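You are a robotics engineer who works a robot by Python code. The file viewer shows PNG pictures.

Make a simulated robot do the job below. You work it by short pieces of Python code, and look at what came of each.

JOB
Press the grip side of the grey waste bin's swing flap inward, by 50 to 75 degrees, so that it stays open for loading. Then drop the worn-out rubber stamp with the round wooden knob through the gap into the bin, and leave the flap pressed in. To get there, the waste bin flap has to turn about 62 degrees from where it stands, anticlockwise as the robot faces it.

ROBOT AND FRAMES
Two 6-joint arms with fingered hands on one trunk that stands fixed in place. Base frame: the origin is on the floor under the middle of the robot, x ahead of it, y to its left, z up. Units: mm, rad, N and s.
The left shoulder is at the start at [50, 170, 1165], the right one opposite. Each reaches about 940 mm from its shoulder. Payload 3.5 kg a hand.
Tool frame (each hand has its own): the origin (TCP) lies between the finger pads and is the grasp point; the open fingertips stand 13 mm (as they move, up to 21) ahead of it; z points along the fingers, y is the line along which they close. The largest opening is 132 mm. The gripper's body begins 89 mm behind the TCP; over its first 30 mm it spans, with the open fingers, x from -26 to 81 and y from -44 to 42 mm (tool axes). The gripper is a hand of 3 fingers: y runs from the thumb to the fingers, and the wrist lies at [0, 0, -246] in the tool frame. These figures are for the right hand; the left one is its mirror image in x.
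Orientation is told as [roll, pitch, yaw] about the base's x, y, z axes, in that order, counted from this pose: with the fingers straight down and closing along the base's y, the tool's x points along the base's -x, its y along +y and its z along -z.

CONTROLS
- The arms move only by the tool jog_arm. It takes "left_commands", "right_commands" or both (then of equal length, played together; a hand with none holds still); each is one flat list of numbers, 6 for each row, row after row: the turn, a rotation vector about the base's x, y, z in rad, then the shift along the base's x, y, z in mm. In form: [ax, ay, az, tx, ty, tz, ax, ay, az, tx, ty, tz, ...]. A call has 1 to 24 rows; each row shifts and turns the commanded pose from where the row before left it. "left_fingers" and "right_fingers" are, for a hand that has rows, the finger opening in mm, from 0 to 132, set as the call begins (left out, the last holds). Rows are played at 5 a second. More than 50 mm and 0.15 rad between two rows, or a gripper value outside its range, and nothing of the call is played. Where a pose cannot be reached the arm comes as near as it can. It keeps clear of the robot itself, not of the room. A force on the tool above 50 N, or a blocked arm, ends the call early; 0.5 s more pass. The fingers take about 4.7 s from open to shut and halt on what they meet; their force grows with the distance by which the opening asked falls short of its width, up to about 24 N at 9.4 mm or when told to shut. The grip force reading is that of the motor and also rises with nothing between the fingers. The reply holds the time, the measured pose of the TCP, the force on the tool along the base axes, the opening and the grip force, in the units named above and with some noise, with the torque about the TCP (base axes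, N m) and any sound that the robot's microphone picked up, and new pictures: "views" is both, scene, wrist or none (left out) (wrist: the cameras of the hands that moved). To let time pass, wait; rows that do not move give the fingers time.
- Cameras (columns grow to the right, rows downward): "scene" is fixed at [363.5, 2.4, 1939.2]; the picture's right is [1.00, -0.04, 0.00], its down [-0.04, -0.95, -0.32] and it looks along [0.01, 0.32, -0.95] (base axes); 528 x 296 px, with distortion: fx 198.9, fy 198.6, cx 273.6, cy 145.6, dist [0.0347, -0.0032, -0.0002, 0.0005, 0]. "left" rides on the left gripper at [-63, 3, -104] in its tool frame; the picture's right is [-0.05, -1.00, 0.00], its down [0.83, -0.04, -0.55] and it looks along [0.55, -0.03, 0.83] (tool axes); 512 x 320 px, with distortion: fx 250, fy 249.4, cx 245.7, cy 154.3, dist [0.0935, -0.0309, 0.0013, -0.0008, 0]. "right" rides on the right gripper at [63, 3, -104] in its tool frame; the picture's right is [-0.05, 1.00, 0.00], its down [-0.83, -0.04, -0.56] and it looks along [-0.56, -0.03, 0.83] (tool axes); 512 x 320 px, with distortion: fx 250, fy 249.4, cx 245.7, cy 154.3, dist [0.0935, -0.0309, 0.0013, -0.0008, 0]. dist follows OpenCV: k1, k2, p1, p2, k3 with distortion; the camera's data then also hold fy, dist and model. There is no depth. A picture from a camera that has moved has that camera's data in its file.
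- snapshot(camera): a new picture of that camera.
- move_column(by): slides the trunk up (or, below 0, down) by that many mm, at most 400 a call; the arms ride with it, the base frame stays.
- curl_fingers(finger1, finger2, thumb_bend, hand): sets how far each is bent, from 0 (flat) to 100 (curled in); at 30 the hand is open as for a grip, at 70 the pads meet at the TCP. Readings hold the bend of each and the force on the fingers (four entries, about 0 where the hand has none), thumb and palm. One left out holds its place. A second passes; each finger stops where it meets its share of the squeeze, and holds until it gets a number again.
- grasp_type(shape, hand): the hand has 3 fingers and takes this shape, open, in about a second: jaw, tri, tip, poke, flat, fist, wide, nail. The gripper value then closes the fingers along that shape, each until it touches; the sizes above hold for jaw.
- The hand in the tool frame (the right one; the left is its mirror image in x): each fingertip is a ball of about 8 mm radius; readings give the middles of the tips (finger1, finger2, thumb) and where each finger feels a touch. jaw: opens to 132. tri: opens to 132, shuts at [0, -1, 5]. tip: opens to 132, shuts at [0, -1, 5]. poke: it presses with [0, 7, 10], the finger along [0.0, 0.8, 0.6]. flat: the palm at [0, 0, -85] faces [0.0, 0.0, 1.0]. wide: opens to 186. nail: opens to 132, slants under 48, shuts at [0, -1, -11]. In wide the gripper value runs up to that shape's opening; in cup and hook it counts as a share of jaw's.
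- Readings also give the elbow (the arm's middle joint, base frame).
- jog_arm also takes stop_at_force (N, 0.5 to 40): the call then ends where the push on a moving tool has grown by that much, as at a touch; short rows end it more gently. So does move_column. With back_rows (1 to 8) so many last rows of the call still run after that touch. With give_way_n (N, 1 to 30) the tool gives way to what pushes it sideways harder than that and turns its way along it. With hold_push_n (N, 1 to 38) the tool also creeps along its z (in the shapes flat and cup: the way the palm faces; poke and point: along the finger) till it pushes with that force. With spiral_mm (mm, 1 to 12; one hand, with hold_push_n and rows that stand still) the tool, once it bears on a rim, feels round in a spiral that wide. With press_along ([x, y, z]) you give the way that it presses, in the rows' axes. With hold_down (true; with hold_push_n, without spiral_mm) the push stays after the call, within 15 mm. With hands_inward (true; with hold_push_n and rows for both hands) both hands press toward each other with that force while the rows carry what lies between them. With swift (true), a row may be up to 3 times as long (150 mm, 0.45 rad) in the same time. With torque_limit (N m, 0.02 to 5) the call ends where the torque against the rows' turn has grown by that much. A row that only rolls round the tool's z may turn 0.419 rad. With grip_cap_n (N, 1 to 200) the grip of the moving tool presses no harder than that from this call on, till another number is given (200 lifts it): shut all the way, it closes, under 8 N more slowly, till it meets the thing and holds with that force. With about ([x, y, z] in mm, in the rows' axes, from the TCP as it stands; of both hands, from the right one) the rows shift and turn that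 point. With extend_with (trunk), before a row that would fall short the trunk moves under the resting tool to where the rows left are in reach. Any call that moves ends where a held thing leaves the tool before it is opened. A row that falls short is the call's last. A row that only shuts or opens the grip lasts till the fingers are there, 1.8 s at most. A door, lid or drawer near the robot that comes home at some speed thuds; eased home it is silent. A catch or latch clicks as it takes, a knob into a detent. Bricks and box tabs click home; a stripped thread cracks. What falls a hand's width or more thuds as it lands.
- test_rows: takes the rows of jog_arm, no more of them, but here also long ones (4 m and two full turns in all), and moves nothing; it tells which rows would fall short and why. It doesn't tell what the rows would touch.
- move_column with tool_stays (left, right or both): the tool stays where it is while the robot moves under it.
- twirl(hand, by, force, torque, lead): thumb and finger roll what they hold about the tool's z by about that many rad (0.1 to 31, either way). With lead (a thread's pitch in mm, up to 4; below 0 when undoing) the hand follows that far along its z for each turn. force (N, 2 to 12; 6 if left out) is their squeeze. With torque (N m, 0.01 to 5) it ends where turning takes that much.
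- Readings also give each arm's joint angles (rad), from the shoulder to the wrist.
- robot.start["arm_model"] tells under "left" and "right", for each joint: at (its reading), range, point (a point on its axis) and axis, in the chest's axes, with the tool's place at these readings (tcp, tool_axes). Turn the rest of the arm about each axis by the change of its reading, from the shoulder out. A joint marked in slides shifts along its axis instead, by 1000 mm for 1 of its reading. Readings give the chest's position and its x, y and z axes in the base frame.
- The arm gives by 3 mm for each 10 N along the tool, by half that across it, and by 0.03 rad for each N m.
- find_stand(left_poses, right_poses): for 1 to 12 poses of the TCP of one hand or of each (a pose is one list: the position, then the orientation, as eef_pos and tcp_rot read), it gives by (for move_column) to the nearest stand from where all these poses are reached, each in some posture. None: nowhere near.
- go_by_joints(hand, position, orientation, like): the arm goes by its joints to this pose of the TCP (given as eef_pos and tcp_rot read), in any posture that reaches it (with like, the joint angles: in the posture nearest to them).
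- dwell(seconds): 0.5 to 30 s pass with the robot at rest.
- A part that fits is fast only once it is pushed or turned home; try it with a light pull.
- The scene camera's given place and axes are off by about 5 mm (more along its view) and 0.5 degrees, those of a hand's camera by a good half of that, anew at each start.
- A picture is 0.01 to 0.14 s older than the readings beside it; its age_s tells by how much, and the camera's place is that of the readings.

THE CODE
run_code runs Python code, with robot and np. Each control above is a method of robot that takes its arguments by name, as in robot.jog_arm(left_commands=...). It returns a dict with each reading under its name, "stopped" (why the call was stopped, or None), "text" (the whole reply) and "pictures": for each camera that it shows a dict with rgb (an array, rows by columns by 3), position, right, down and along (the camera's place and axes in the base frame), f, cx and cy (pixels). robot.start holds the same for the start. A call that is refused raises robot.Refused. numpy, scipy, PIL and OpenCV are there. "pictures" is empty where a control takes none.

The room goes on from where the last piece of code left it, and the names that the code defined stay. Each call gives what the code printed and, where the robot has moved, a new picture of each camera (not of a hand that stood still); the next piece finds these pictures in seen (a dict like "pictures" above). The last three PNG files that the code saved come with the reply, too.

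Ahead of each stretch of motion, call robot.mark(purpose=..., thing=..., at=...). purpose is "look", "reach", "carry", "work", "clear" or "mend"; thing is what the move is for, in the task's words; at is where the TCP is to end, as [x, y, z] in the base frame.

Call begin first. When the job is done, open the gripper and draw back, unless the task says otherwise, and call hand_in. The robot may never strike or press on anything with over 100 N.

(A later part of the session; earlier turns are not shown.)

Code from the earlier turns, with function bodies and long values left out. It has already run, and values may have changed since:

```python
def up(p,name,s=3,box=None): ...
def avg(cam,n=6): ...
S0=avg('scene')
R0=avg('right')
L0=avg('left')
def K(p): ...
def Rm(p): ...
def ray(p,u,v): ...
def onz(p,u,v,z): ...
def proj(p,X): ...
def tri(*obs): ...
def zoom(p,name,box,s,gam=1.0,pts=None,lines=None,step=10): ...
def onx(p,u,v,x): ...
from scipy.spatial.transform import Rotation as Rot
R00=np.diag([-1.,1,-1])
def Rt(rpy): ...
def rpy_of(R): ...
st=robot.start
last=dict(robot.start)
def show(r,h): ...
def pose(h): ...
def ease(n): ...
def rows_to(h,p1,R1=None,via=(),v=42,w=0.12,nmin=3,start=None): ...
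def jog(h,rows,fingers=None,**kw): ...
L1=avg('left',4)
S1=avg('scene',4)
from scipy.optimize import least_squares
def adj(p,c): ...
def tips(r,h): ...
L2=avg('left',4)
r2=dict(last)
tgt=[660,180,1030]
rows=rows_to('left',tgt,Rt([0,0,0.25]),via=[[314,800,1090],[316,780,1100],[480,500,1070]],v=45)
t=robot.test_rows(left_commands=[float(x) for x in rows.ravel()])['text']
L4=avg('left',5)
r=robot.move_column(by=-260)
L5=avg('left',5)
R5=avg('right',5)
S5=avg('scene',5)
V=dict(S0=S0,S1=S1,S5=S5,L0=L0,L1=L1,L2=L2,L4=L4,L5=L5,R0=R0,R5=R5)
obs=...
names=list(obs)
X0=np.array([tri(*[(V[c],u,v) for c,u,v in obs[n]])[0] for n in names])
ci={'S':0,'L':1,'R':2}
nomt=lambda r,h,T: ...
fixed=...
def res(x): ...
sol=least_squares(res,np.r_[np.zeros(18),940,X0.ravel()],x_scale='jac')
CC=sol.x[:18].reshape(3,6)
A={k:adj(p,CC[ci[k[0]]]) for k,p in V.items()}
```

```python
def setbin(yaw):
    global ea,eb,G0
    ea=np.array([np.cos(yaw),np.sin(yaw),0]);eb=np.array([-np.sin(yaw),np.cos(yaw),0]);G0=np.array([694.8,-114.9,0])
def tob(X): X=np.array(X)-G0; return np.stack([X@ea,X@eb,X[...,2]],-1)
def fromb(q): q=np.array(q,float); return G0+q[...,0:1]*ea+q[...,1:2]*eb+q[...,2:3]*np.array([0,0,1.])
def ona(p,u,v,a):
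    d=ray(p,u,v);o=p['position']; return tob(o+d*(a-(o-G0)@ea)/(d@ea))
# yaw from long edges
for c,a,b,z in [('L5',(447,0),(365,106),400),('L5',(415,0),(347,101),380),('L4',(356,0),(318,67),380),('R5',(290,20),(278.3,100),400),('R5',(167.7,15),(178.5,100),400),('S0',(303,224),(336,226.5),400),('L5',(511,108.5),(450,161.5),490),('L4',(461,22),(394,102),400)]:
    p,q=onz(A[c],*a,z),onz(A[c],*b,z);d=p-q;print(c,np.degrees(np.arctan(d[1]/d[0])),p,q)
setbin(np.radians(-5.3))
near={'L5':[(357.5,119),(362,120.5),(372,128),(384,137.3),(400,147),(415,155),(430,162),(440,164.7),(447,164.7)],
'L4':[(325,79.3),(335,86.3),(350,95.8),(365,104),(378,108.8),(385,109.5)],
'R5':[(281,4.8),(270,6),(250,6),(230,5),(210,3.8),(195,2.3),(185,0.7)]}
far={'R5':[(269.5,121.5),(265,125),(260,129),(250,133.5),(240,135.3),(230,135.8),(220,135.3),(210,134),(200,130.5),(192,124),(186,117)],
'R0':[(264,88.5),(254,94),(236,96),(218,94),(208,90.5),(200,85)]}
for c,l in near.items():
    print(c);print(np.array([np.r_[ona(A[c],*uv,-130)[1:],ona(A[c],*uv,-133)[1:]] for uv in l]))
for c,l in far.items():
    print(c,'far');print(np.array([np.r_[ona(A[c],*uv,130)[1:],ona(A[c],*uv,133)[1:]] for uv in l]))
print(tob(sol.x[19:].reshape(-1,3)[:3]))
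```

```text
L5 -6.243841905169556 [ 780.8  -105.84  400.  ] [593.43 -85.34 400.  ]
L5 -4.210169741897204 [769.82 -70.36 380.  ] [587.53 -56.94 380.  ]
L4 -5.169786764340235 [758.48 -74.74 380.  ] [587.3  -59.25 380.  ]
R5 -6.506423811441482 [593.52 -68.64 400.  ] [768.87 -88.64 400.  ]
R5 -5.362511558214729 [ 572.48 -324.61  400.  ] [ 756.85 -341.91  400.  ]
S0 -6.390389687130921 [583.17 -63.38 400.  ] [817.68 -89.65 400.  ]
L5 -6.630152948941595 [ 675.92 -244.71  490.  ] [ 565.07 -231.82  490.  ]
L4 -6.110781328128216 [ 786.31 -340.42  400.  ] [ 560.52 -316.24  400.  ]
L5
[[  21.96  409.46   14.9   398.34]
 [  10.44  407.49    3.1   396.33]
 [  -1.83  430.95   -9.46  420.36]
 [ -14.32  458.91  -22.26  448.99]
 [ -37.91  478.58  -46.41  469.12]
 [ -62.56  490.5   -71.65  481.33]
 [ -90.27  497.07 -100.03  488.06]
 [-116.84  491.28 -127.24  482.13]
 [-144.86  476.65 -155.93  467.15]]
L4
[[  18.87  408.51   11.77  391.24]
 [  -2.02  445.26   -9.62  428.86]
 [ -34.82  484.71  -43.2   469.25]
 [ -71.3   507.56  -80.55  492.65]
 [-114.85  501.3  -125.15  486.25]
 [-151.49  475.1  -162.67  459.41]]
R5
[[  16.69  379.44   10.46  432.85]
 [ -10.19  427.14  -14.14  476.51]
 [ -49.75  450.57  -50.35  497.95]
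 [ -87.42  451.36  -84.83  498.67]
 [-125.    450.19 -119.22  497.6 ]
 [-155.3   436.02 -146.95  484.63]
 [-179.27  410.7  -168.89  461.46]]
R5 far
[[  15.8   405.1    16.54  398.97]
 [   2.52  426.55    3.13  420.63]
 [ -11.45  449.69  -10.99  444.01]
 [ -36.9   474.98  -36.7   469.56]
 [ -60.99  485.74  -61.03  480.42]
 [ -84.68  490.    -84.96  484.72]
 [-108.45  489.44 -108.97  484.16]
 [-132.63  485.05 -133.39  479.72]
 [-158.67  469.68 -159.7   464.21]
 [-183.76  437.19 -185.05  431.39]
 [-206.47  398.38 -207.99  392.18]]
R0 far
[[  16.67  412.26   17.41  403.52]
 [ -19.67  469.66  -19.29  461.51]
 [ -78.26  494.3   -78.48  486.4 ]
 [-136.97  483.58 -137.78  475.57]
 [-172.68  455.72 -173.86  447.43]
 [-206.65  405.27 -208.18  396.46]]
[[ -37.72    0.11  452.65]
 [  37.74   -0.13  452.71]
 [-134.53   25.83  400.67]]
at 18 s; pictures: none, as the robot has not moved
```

```python
BY=np.radians(-5.7); setbin(BY)
def Rpress(t,p=15):
    return (Rot.from_euler('z',BY)*Rot.from_euler('x',-np.radians(t))*Rot.from_euler('y',-np.radians(p))*Rot.from_euler('z',np.pi/2)).as_matrix()@R00
F1=np.array([12,8,5.])
def ppose(q,t): R=Rpress(t); return fromb(q)-R@F1,R
def rowbetween(a,b): return np.r_[Rot.from_matrix(b[1]@a[1].T).as_rotvec(),b[0]-a[0]]
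seq=[pose('right'),ppose([-15,-6,505],20),ppose([-15,-6,460],22),ppose([-15,-25,420],32),ppose([-15,-68,388],42),ppose([-15,-30,370],42)]
print([(s[0],rpy_of(s[1])) for s in seq])
print(robot.test_rows(right_commands=[float(x) for a,b in zip(seq,seq[1:]) for x in rowbetween(a,b)])['text'])
AM=robot.start['arm_model']
def fk(h,q):
    m=AM[h];p=np.array(m['tcp'],float);R=np.array(m['tool_axes']).T
    for i in range(6,-1,-1):
        d=q[i]-m['at'][i];ax=np.array(m['axis'][i])
        if m['slides'][i]: p=p+ax*d*1000
        else:
            M=Rot.from_rotvec(ax*d).as_matrix();c=np.array(m['point'][i]);p=c+M@(p-c);R=M@R
    return p+np.array(last['chest position']),R
def ik(h,P,q0):
    f=lambda q:np.r_[rowbetween(fk(h,q),P)*[300,300,300,1,1,1],q[2]]
    return least_squares(f,q0).x
q=np.array(last['right_joint angles'])
for s_ in seq: q=ik('right',s_,q);print(np.round(q,3).tolist())
```

```text
[(array([ 589. , -158.6,  906.2]), array([0., 0., 0.])), (array([ 687.03, -106.45,  507.38]), array([-0.26,  0.35,  1.47])), (array([ 687.04, -106.38,  461.9 ]), array([-0.26,  0.38,  1.47])), (array([ 685.17, -125.16,  419.49]), array([-0.26,  0.56,  1.47])), (array([ 680.87, -168.24,  385.1 ]), array([-0.26,  0.73,  1.47])), (array([ 684.64, -130.43,  367.1 ]), array([-0.26,  0.73,  1.47]))]
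right hand would fall short: row 5 (row 5: joint 3 at its end (1 is at the shoulder); short by 33.0 mm and 0.0 rad; the last pose is in reach with the trunk moved by -50.0 mm; with extend_with the robot looks for a place from which the rows are in reach)
right fingertips at the last pose, as now bent (base frame): [[610.0, -149.0, 359.0], [612.0, -131.0, 343.0], [757.0, -128.0, 380.0]]
[-0.021, 1.998, -0.0, 0.173, -0.0, -2.001, -1.55]
[-0.253, 1.286, 0.0, 0.206, -0.446, -1.184, -2.686]
[-0.266, 1.215, 0.0, 0.224, -0.493, -1.141, -2.636]
[-0.293, 1.133, -0.0, 0.253, -0.668, -1.175, -2.545]
[-0.278, 1.054, -0.0, 0.277, -0.841, -1.206, -2.488]
[-0.335, 1.042, -0.0, 0.299, -0.828, -1.235, -2.444]
at 18 s; pictures: scene
```

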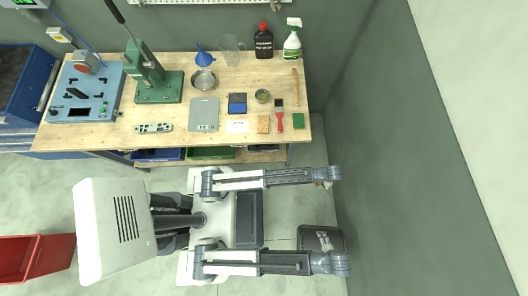

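```python
def ppose(q,t): R=Rpress(t,21); return fromb(q)-R@F1,R
P=ppose([-15,-4,512],20)
rows=rows_to('right',P[0],P[1],nmin=20);print(len(rows))
t=robot.test_rows(right_commands=[float(x) for x in rows.ravel()])['text'];print(t)
if 'every row' in t:
    robot.mark(purpose='reach',thing="grip side of the grey waste bin's swing flap",at=[float(x) for x in ppose([-15,-8,462],20)[0]])
    r=jog('right',rows,fingers=0)
    print(tob(tips(last,'right')))
    R6=adj(avg('right',5),CC[2]);L6=adj(avg('left',3),CC[1])
    gl=fromb([[-37.7,0,452.6],[37.7,0,452.6]])
    zoom(R6,'a.png',(0,0,512,320),3,0.6,pts=np.r_[proj(R6,gl),proj(R6,tips(last,'right'))],step=20)
```

```text
20
every row is in reach
right fingertips at the last pose, as now bent (base frame): [[615.0, -120.0, 491.0], [618.0, -98.0, 483.0], [756.0, -104.0, 538.0]]
stopped None t 23.4
  right eef_pos [684.8, -105.6, 516.5]
  right tcp_rot [-0.361, 0.347, 1.474]
  right ft_force [-0.5, -0.3, -0.5]
  right ft_torque [0.01, 0.01, -0.01]
  right width 0.0
  right grip_force 2.6
  right finger forces [0.0, 0.0, 0.0, 0.0, 0.0, 0.0]
  right fingertips [[12.0, 4.5, 5.2], [-12.3, 4.4, 5.6], [0.3, -10.2, 3.9]]
  right joint angles [-0.265, 1.281, 0.0, 0.18, -0.497, -1.091, -2.653]
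[[-13.21  -5.23 514.51]
 [-13.04  17.51 505.93]
 [  0.05   7.99 516.56]]
at 23 s; pictures: scene, right, a.png
```

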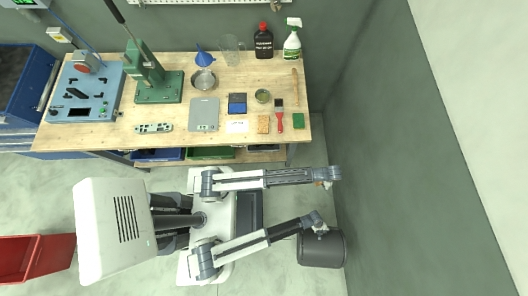

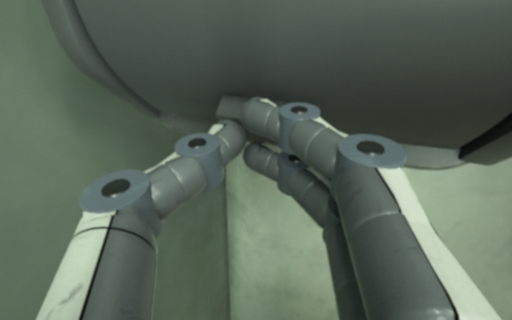

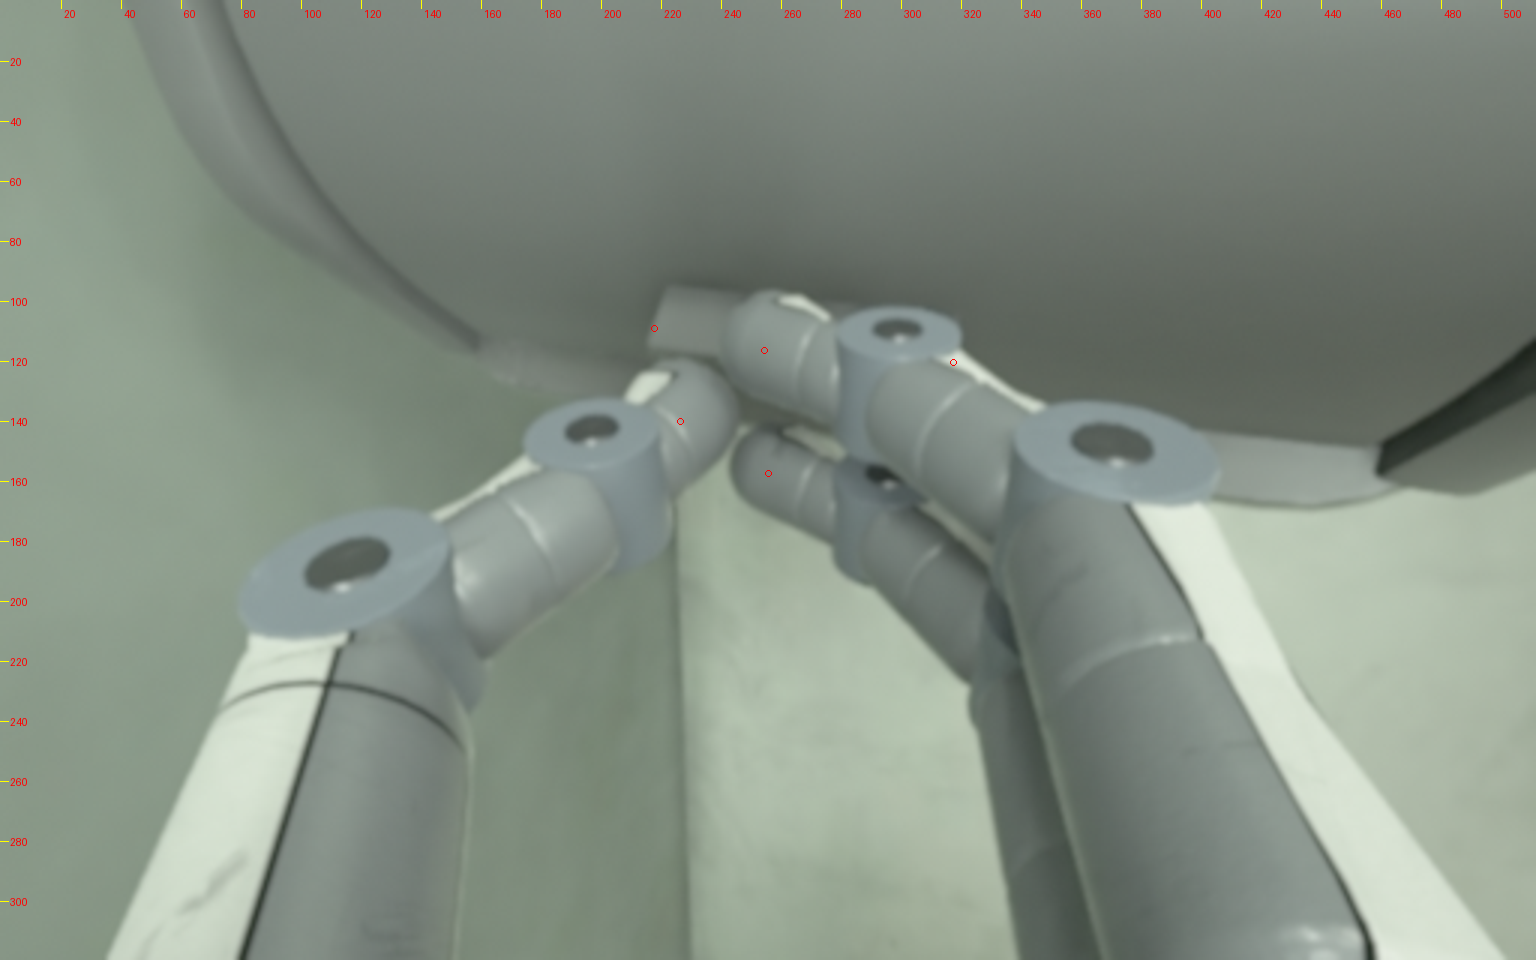

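```python
S6=adj(avg('scene',6),CC[0])
X,e=tri((R6,222,94.5),(A['R5'],263.7,92.3),(A['L5'],455.3,44),(A['L4'],379.6,22.2));print('root far',tob(X),e)
X,e=tri((R6,214.7,115.5),(A['R5'],270.5,94.5),(A['L5'],450.5,41),(A['L4'],375.8,19.7));print('tip far',tob(X),e)
X,e=tri((R6,459,158),(A['L5'],353,118.5),(A['L4'],321.5,79));print('cheek',tob(X),e)
X,e=tri((R6,159.5,115.5),(A['R5'],270,121.5),(A['R0'],264,88.5));print('far corner',tob(X),e)
print(np.array([ona(R6,*uv,130) for uv in [(160,111),(140,95),(120,75),(100,50),(85,25),(75,3)]]))
print(np.array([ona(R6,*uv,-130) for uv in [(459,148),(480,136),(495,126),(510,113)]]))
zoom(L6,'a.png',(280,0,512,220),5,0.6)
zoom(S6,'b.png',(280,205,370,285),12,0.6)
```

```text
root far [ 37.46 -10.08 445.68] [array([0.3, 1.2]), array([-0.4,  0.4]), array([-0.7, -0. ]), array([0.2, 0.3])]
tip far [ 38.04   5.67 454.42] [array([1., 1.]), array([-0.1,  0.2]), array([ 0.3, -0.5]), array([0.2, 0.2])]
cheek [-135.81   22.85  397.89] [array([-1.8,  0.1]), array([-0.,  0.]), array([-0. ,  0.4])]
far corner [132.75  19.01 401.47] [array([ 0.3, -0.9]), array([0.1, 0.4]), array([ 0.2, -0.2])]
[[130.    14.61 404.39]
 [130.    -2.09 432.07]
 [130.   -18.57 453.65]
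 [130.   -35.48 470.62]
 [130.   -50.23 480.74]
 [130.   -62.22 486.27]]
[[-130.     13.14  411.72]
 [-130.      1.21  433.42]
 [-130.     -6.31  445.33]
 [-130.    -14.13  454.58]]
at 23 s; pictures: a.png, b.png
```

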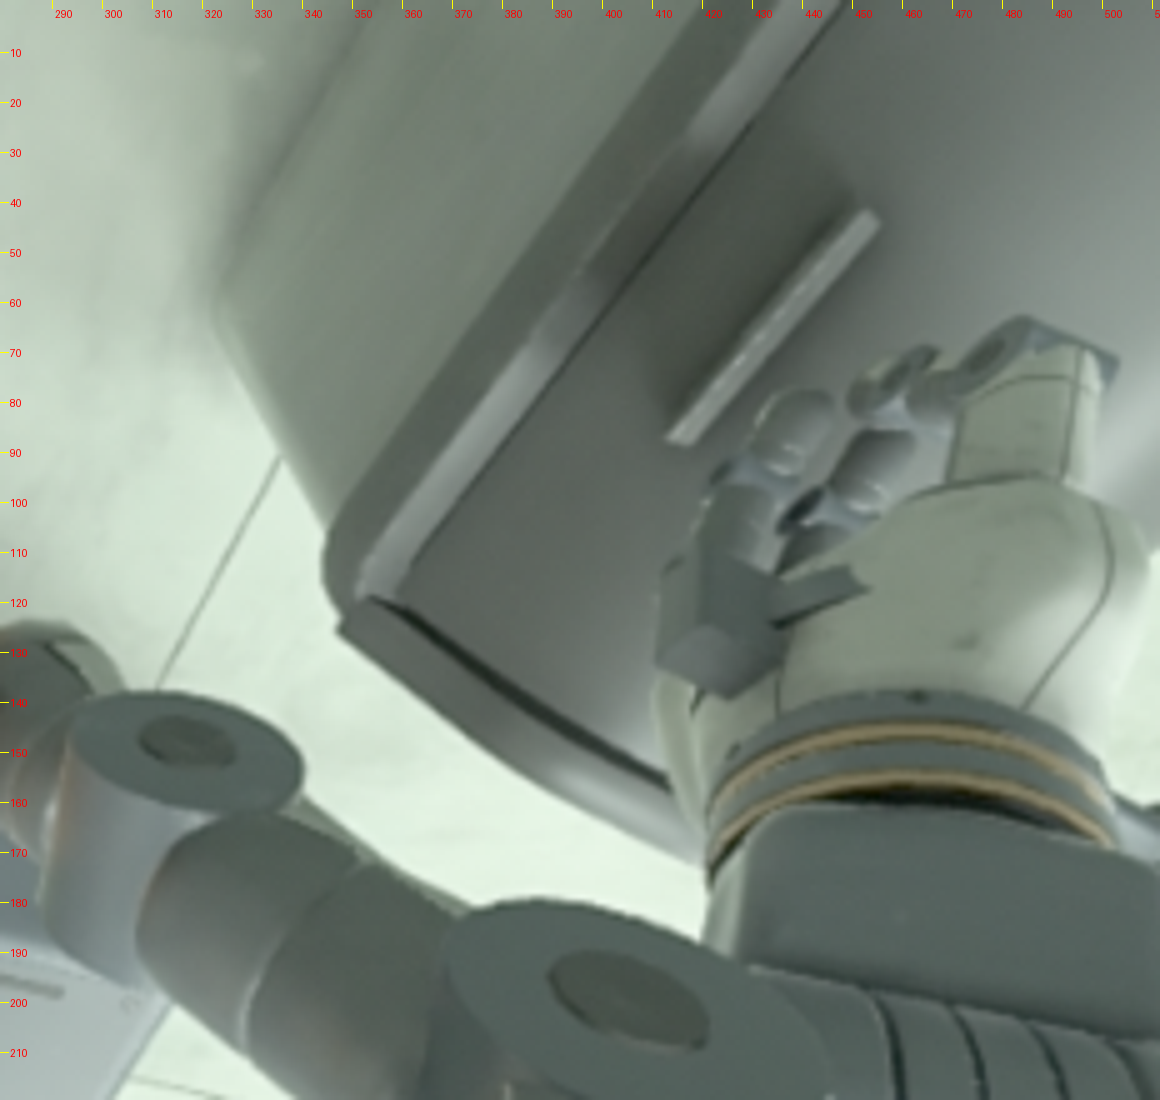

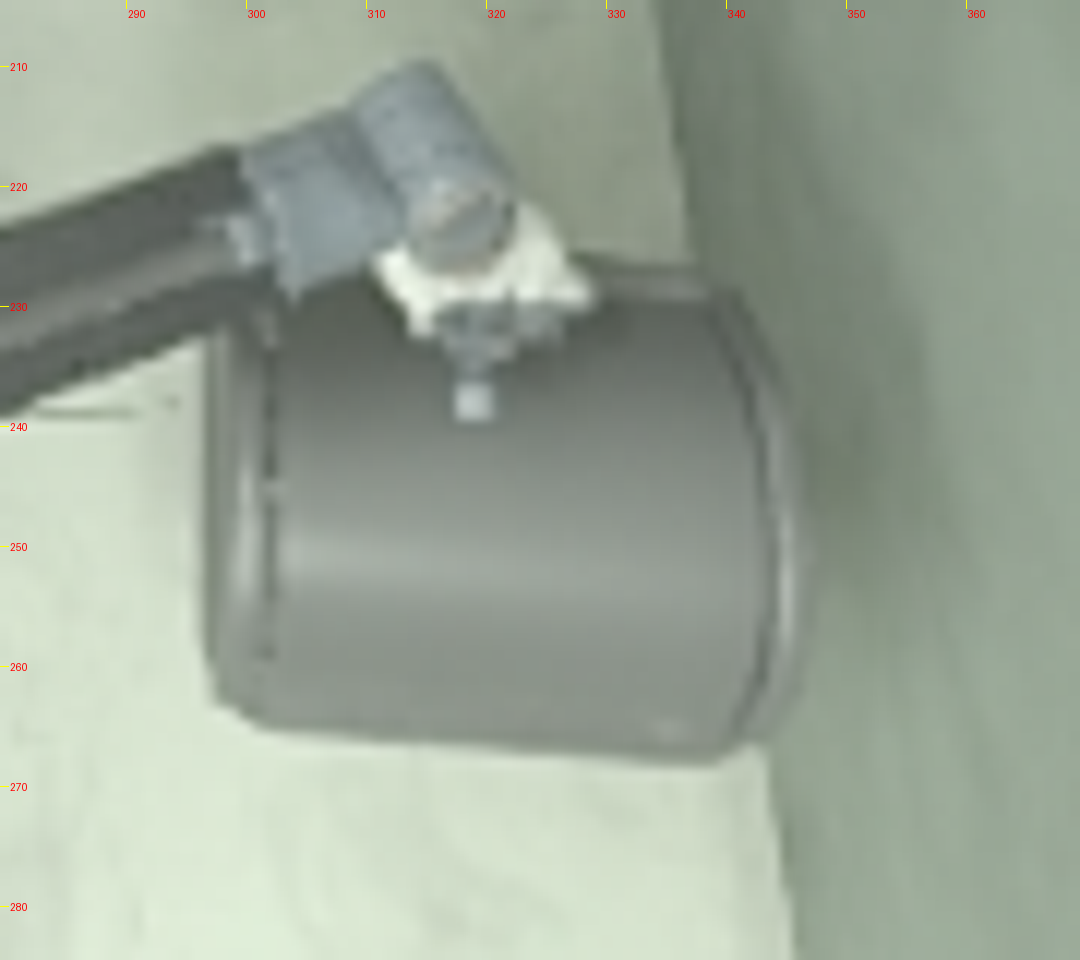

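```python
F1=np.array([12,4.5,5.2])
def path(h,seq):
    seq=[pose(h)]+seq
    return np.array([rowbetween(a,b) for a,b in zip(seq,seq[1:])])
seq=[ppose([-13,b,z],t) for b,z,t in [(-6,500,20),(-7,485,20),(-8,470,20),(-8.5,458,20),(-9.5,446,21),(-12,434,23)]]
robot.mark(purpose='work',thing="grip side of the grey waste bin's swing flap",at=[float(x) for x in seq[-1][0]])
r=jog('right',path('right',seq),stop_at_force=10)
print(tob(tips(last,'right')));print(r['text'][-900:])
R7=adj(avg('right',5),CC[2]);L7=adj(avg('left',4),CC[1]);S7=adj(avg('scene',6),CC[0])
zoom(R7,'a.png',(0,0,512,320),3,0.6,step=20)
zoom(L7,'b.png',(280,0,512,220),5,0.6)
zoom(S7,'c.png',(280,205,370,285),12,0.6)
```

```text
stopped None t 27.2
  right eef_pos [682.4, -109.8, 436.4]
  right tcp_rot [-0.371, 0.402, 1.471]
  right ft_force [-0.3, -0.1, -1.0]
  right ft_torque [-0.04, 0.01, 0.0]
  right width 0.0
  right grip_force 23.1
  right finger forces [0.1, 0.1, 0.1, 0.1, 0.0, 0.1]
  right fingertips [[11.9, -0.4, 4.6], [-11.3, 0.8, 3.7], [-0.3, -5.5, 2.8]]
  right joint angles [-0.278, 1.148, 0.0, 0.209, -0.593, -1.004, -2.552]
[[-10.81  -8.73 437.24]
 [-12.25  12.78 428.54]
 [ -6.7    3.88 435.72]]
1.6, 20.0, 5.5], [0.2, -20.3, 4.2]]
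left_touch: [[-6.1, 14.0, 3.1], [9.4, 14.7, 3.0], [0.7, -13.9, 2.2]]
left_joint angles: [0.017, 1.751, 0.0, 0.199, -0.002, -1.751, 1.801]
left_elbow: [562.3, 177.5, 997.2]
right_eef_pos: [682.4, -109.8, 436.4]
right_tcp_rot: [-0.371, 0.402, 1.471]
right_ft_force: [-0.3, -0.1, -1.0]
right_ft_torque: [-0.04, 0.01, 0.0]
right_width: 0.0
right_grip_force: 23.1
right_shape: jaw
right_bend: [73.0, 73.0, 72.0]
right_finger forces: [0.1, 0.1, 0.1, 0.1, 0.0, 0.1]
right_fingertips: [[11.9, -0.4, 4.6], [-11.3, 0.8, 3.7], [-0.3, -5.5, 2.8]]
right_joint angles: [-0.278, 1.148, 0.0, 0.209, -0.593, -1.004, -2.552]
right_elbow: [513.2, -37.3, 688.4]
right joints allow a turn about the tool's z of: [5.411, -0.349]
trunk travel left (down, up): [-390.0, 320.0]
chest position: [1.2, 0.8, 905.3]
chest axes: [[1.0, 0.0, -0.0011], [0.0, 1.0, -0.0002], [0.0011, 0.0002, 1.0]]
at 27 s; pictures: scene, right, a.png, b.png, c.png
```

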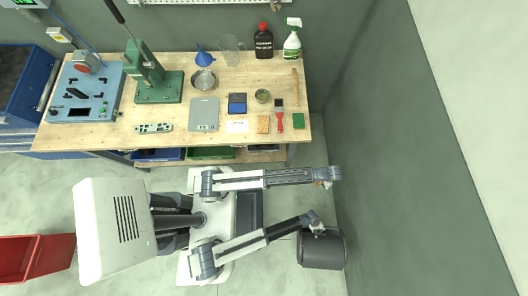

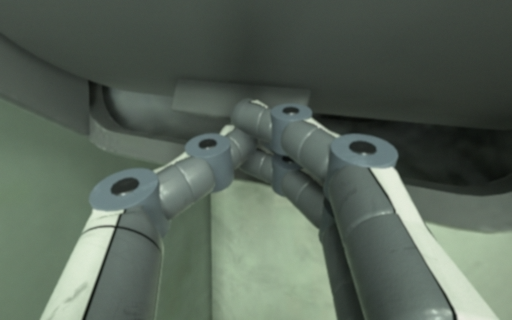

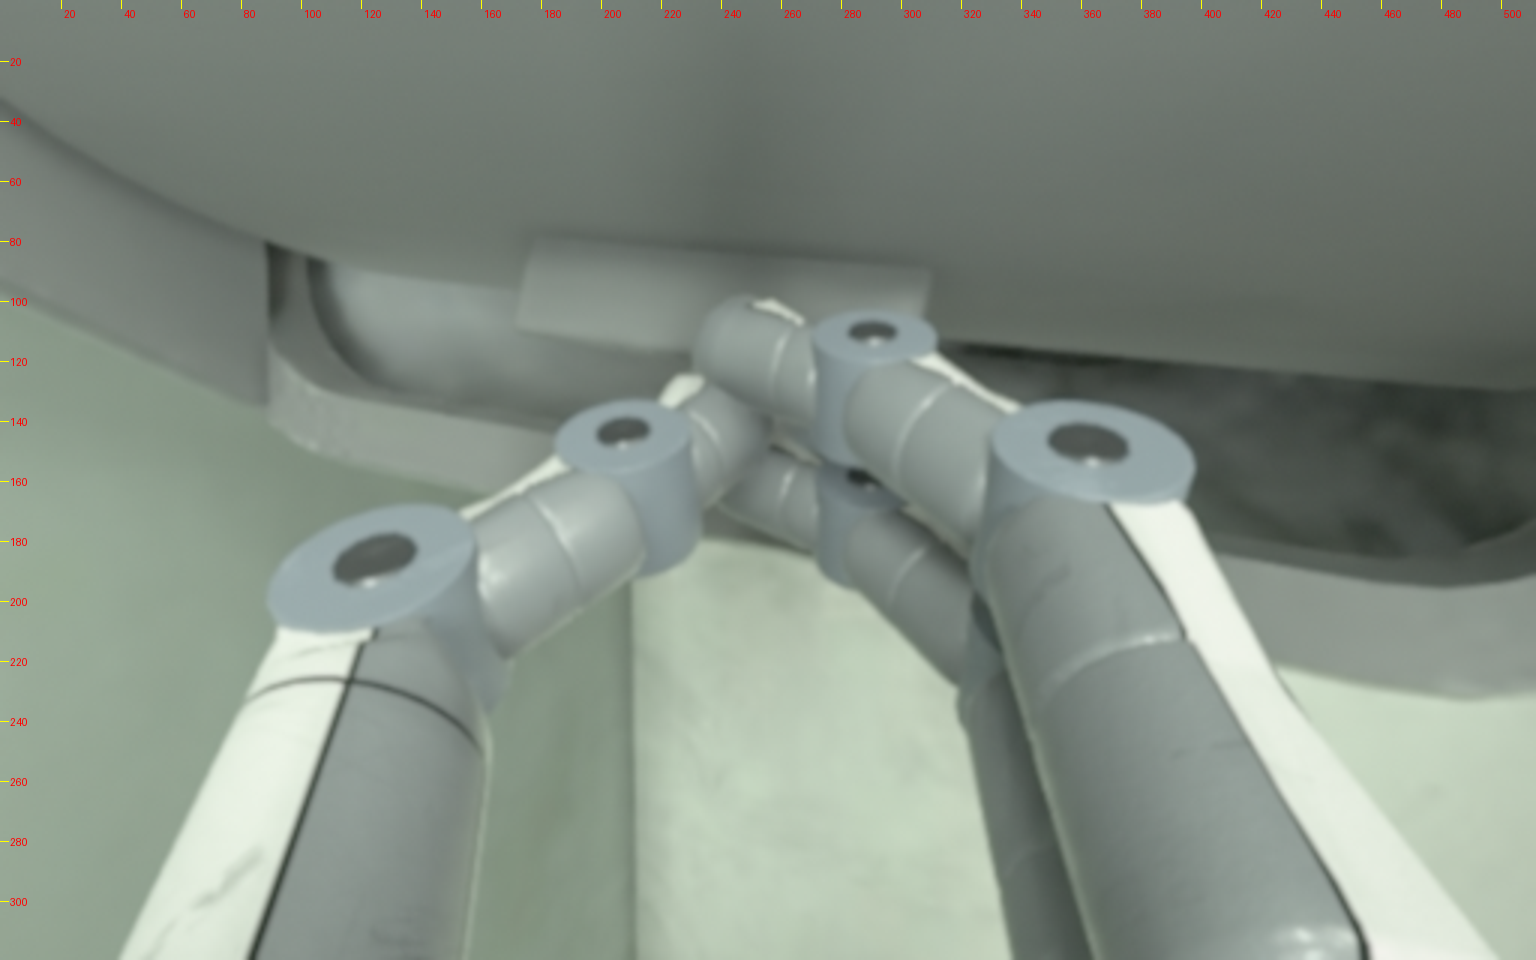

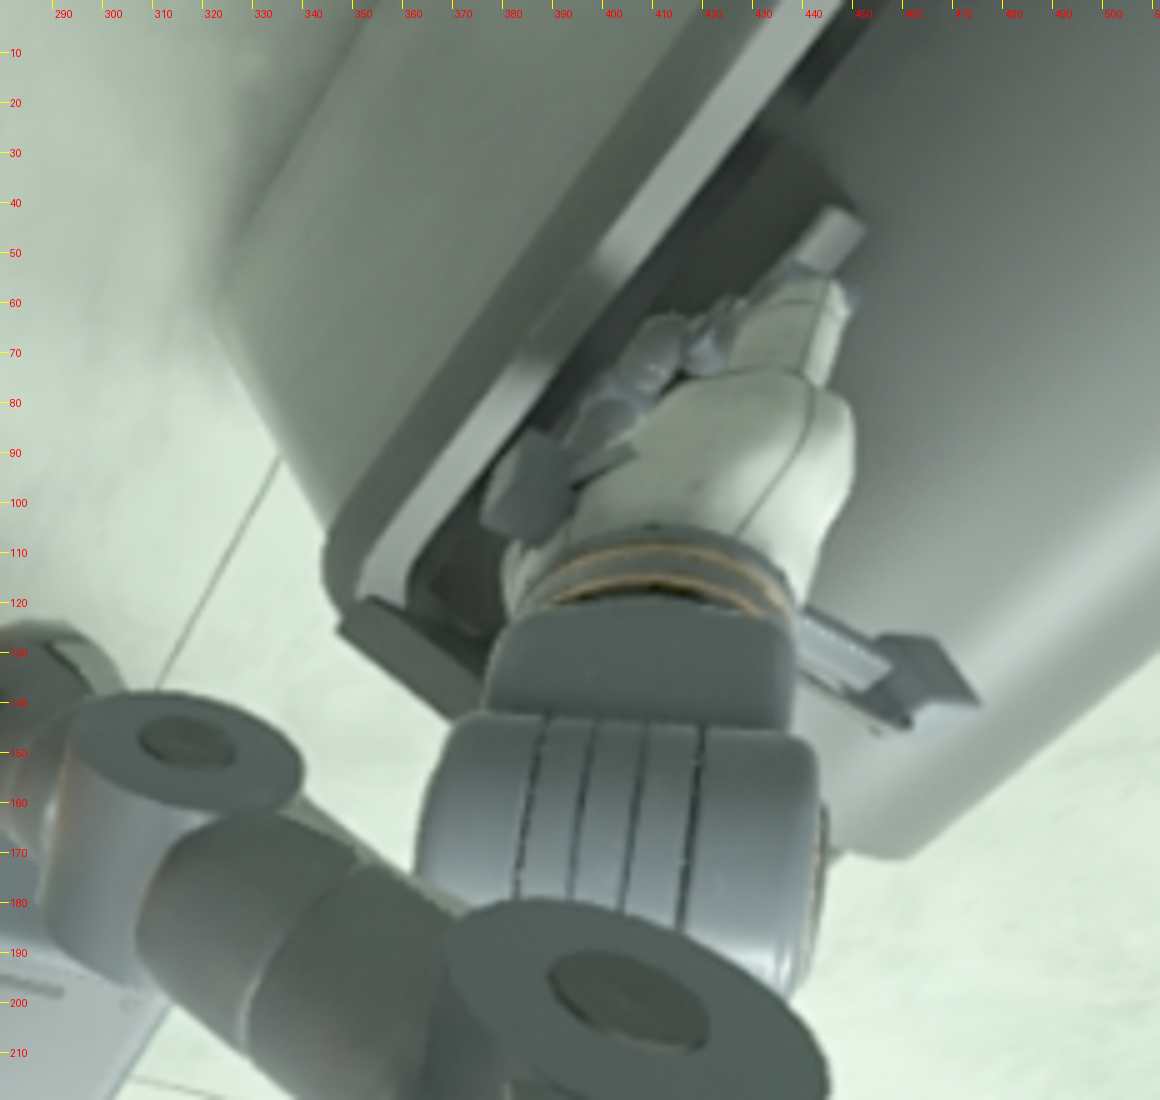

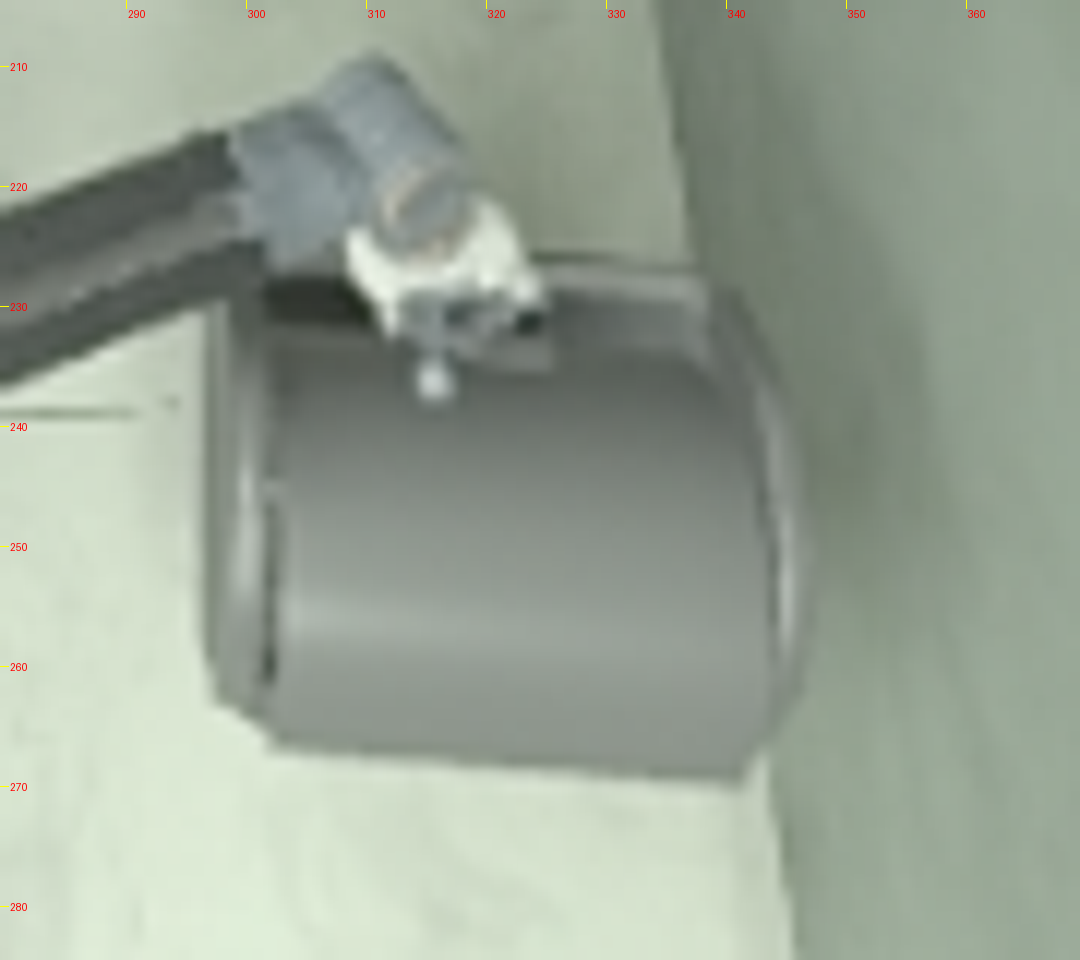

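```python
X,e=tri((R7,178,77.5),(L7,452.7,45.5));rt7=tob(X);print('root far',rt7,e)
X,e=tri((R7,171.5,108),(L7,446.3,40.7));tp7=tob(X);print('tip far',tp7,e)
print(ona(R7,310,89.5,-37.7),ona(R7,178,77.5,37.7))
rt0=np.array([-10.1,445.7]);tp0=np.array([5.7,454.4])
for p0,p1 in [(rt0,rt7[1:]),(tp0,tp7[1:])]:
    m=(p0+p1)/2;d=p1-p0;hb=-96
    hz=m[1]-(hb-m[0])*d[0]/d[1];h=np.array([hb,hz])
    print('hinge',h,np.degrees(np.arctan2(*(p0-h)[::-1])-np.arctan2(*(p1-h)[::-1])))
print([tob(onz(R7,*uv,398)) for uv in [(150,137),(150,161),(440,192),(440,224)]])
print([tob(onz(R7,*uv,385)) for uv in [(150,134),(440,183)]])
```

```text
root far [ 37.28 -27.16 421.52] [array([-1.1, -0.9]), array([-0.6,  0.2])]
tip far [ 38.68  -9.89 424.83] [array([-0.9, -0.7]), array([-0.5,  0.2])]
[-37.7  -25.6  424.29] [ 37.7  -26.82 419.89]
hinge [-96.   488.21] 17.763134506913264
hinge [-96.   489.12] 17.893516962784215
[array([ 76.2 ,  15.61, 398.  ]), array([ 75.95,  33.96, 398.  ]), array([-103.06,   17.97,  398.  ]), array([-106.34,   34.23,  398.  ])]
[array([ 87.55,  16.18, 385.  ]), array([-106.38,   16.31,  385.  ])]
at 27 s; pictures: none, as the robot has not moved
```

```python
def intool(p,pos,R):
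    q=dict(p);q['position']=R.T@(p['position']-pos)
    for k in ['right','down','along']: q[k]=R.T@p[k]
    return q
T6=intool(L6,np.array([684.8,-105.6,516.5]),Rt([-0.361,0.347,1.474]));T7=intool(L7,*pose('right'))
print('box',tri((T6,423,125),(T7,385,97)))
print('box corner',tri((T6,425,139),(T7,388,108.5)), tri((T6,410.5,132),(T7,375.7,103)))
print('bracket root',tri((T6,451,115),(T7,406,89.5)))
print('cam',proj(T7,[63,3,-104]))
H=np.array([-96,488.5]);N0=np.array([-7.5,457])
def rot2(p,a):
    a=np.radians(a);d=np.array(p)-H
    return H+np.stack([d[...,0]*np.cos(a)+d[...,1]*np.sin(a),-d[...,0]*np.sin(a)+d[...,1]*np.cos(a)],-1)
F1=np.array([11.9,0,4.5])
seq=[ppose([-12,*rot2(N0,a)],23+20*(a-15)/47) for a in (20,26,32,38,44,50,55,59,62)]
print([rot2(N0,a) for a in (18,40,62)])
print(robot.test_rows(right_commands=[float(x) for x in path('right',seq).ravel()])['text'])
print(np.round(ik('right',seq[-1],np.array(last['right_joint angles'])),3).tolist())
```

```text
box (array([ -38.67,   -5.35, -131.12]), [array([ 0.6, -0.6]), array([-0.5,  0.5])])
box corner (array([ -25.26,    7.11, -132.32]), [array([ 1. , -0.8]), array([-0.7,  0.7])]) (array([ -43.72,    5.29, -136.42]), [array([ 0.6, -0.6]), array([-0.5,  0.5])])
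bracket root (array([ -22.02,  -20.6 , -117.73]), [array([ 0.2, -0.2]), array([-0.2,  0.2])])
cam [[453.15 126.81]]
[array([-21.57, 431.19]), array([-48.45, 407.48]), array([-82.26, 395.57])]
every row is in reach
right fingertips at the last pose, as now bent (base frame): [[676.0, -197.0, 395.0], [677.0, -180.0, 378.0], [680.0, -186.0, 389.0]]
[-0.266, 1.024, 0.0, 0.249, -0.94, -1.109, -2.441]
at 27 s; pictures: scene
```

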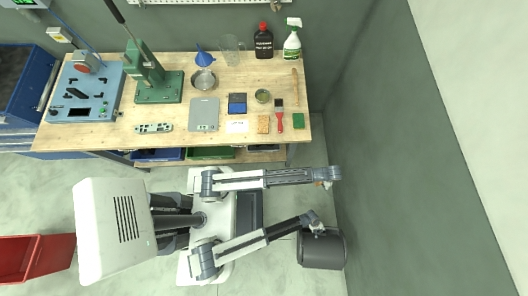

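```python
seq=[ppose([-12,*rot2(N0,a)],23+20*(a-15)/47) for a in (20,26,32,38,44,50,55,59,61)]
robot.mark(purpose='work',thing="grip side of the grey waste bin's swing flap",at=[float(x) for x in seq[-1][0]])
r=jog('right',path('right',seq),stop_at_force=8)
print(tob(tips(last,'right')))
R8=adj(avg('right',5),CC[2]);L8=adj(avg('left',4),CC[1]);S8=adj(avg('scene',6),CC[0])
prof=np.array([(0,3),(17,1.7),(34,-2.3),(46,-7.8),(60.5,-18),(77.5,-35),(94,-56),(110,-85)])
prof=np.r_[prof[::-1]*[-1,1],prof[1:]]+H
def model(p,a):
    pr=rot2(prof,a);L=[]
    for s in (-130,130): L.append(np.c_[np.full(len(pr),s),pr])
    for i in (0,-1): L.append(np.array([[s,*pr[i]] for s in np.linspace(-130,130,12)]))
    r_,t_=rot2(rt0,a),rot2(tp0,a)
    L.append(np.array([[-37.7,*r_],[37.7,*r_],[37.7,*t_],[-37.7,*t_],[-37.7,*r_]]))
    out=[]
    for l in L:
        X=fromb(l);c=(X-p['position'])@Rm(p).T;ok=(c[:,2]>0)&(np.hypot(c[:,0],c[:,1])<1.5*c[:,2])
        if ok.sum()>1: out.append(proj(p,X[ok]))
    return out
zoom(R8,'a.png',(0,0,512,320),3,0.6,step=20,pts=proj(R8,fromb([[s,*rot2(q,62)] for s in(-37.7,37.7) for q in (rt0,tp0)])))
zoom(L8,'b.png',(280,0,512,240),5,0.6,lines=model(L8,62))
zoom(S8,'c.png',(280,205,370,285),12,0.6,lines=model(S8,62))
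```

```text
stopped stopped in row 9 (right hand): the force on the tool changed by as much as was asked; the commanded pose now lies on the row's line, as far along as the tool got t 31.5
  right eef_pos [678.3, -179.0, 392.5]
  right tcp_rot [-0.379, 0.731, 1.465]
  right ft_force [1.6, 4.1, 3.6]
  right ft_torque [-0.02, -0.06, 0.01]
  right width 0.0
  right grip_force 23.6
  right finger forces [0.0, 0.0, 0.0, 0.0, 0.0, 0.1]
  right fingertips [[12.4, -0.8, 2.4], [-12.4, -0.7, 3.7], [-0.5, -2.2, 0.5]]
  right joint angles [-0.269, 1.033, 0.0, 0.248, -0.929, -1.098, -2.436]
[[ -8.49 -75.95 399.34]
 [ -7.99 -58.32 381.86]
 [ -7.82 -64.83 392.43]]
at 32 s; pictures: scene, right, a.png, b.png, c.png
```

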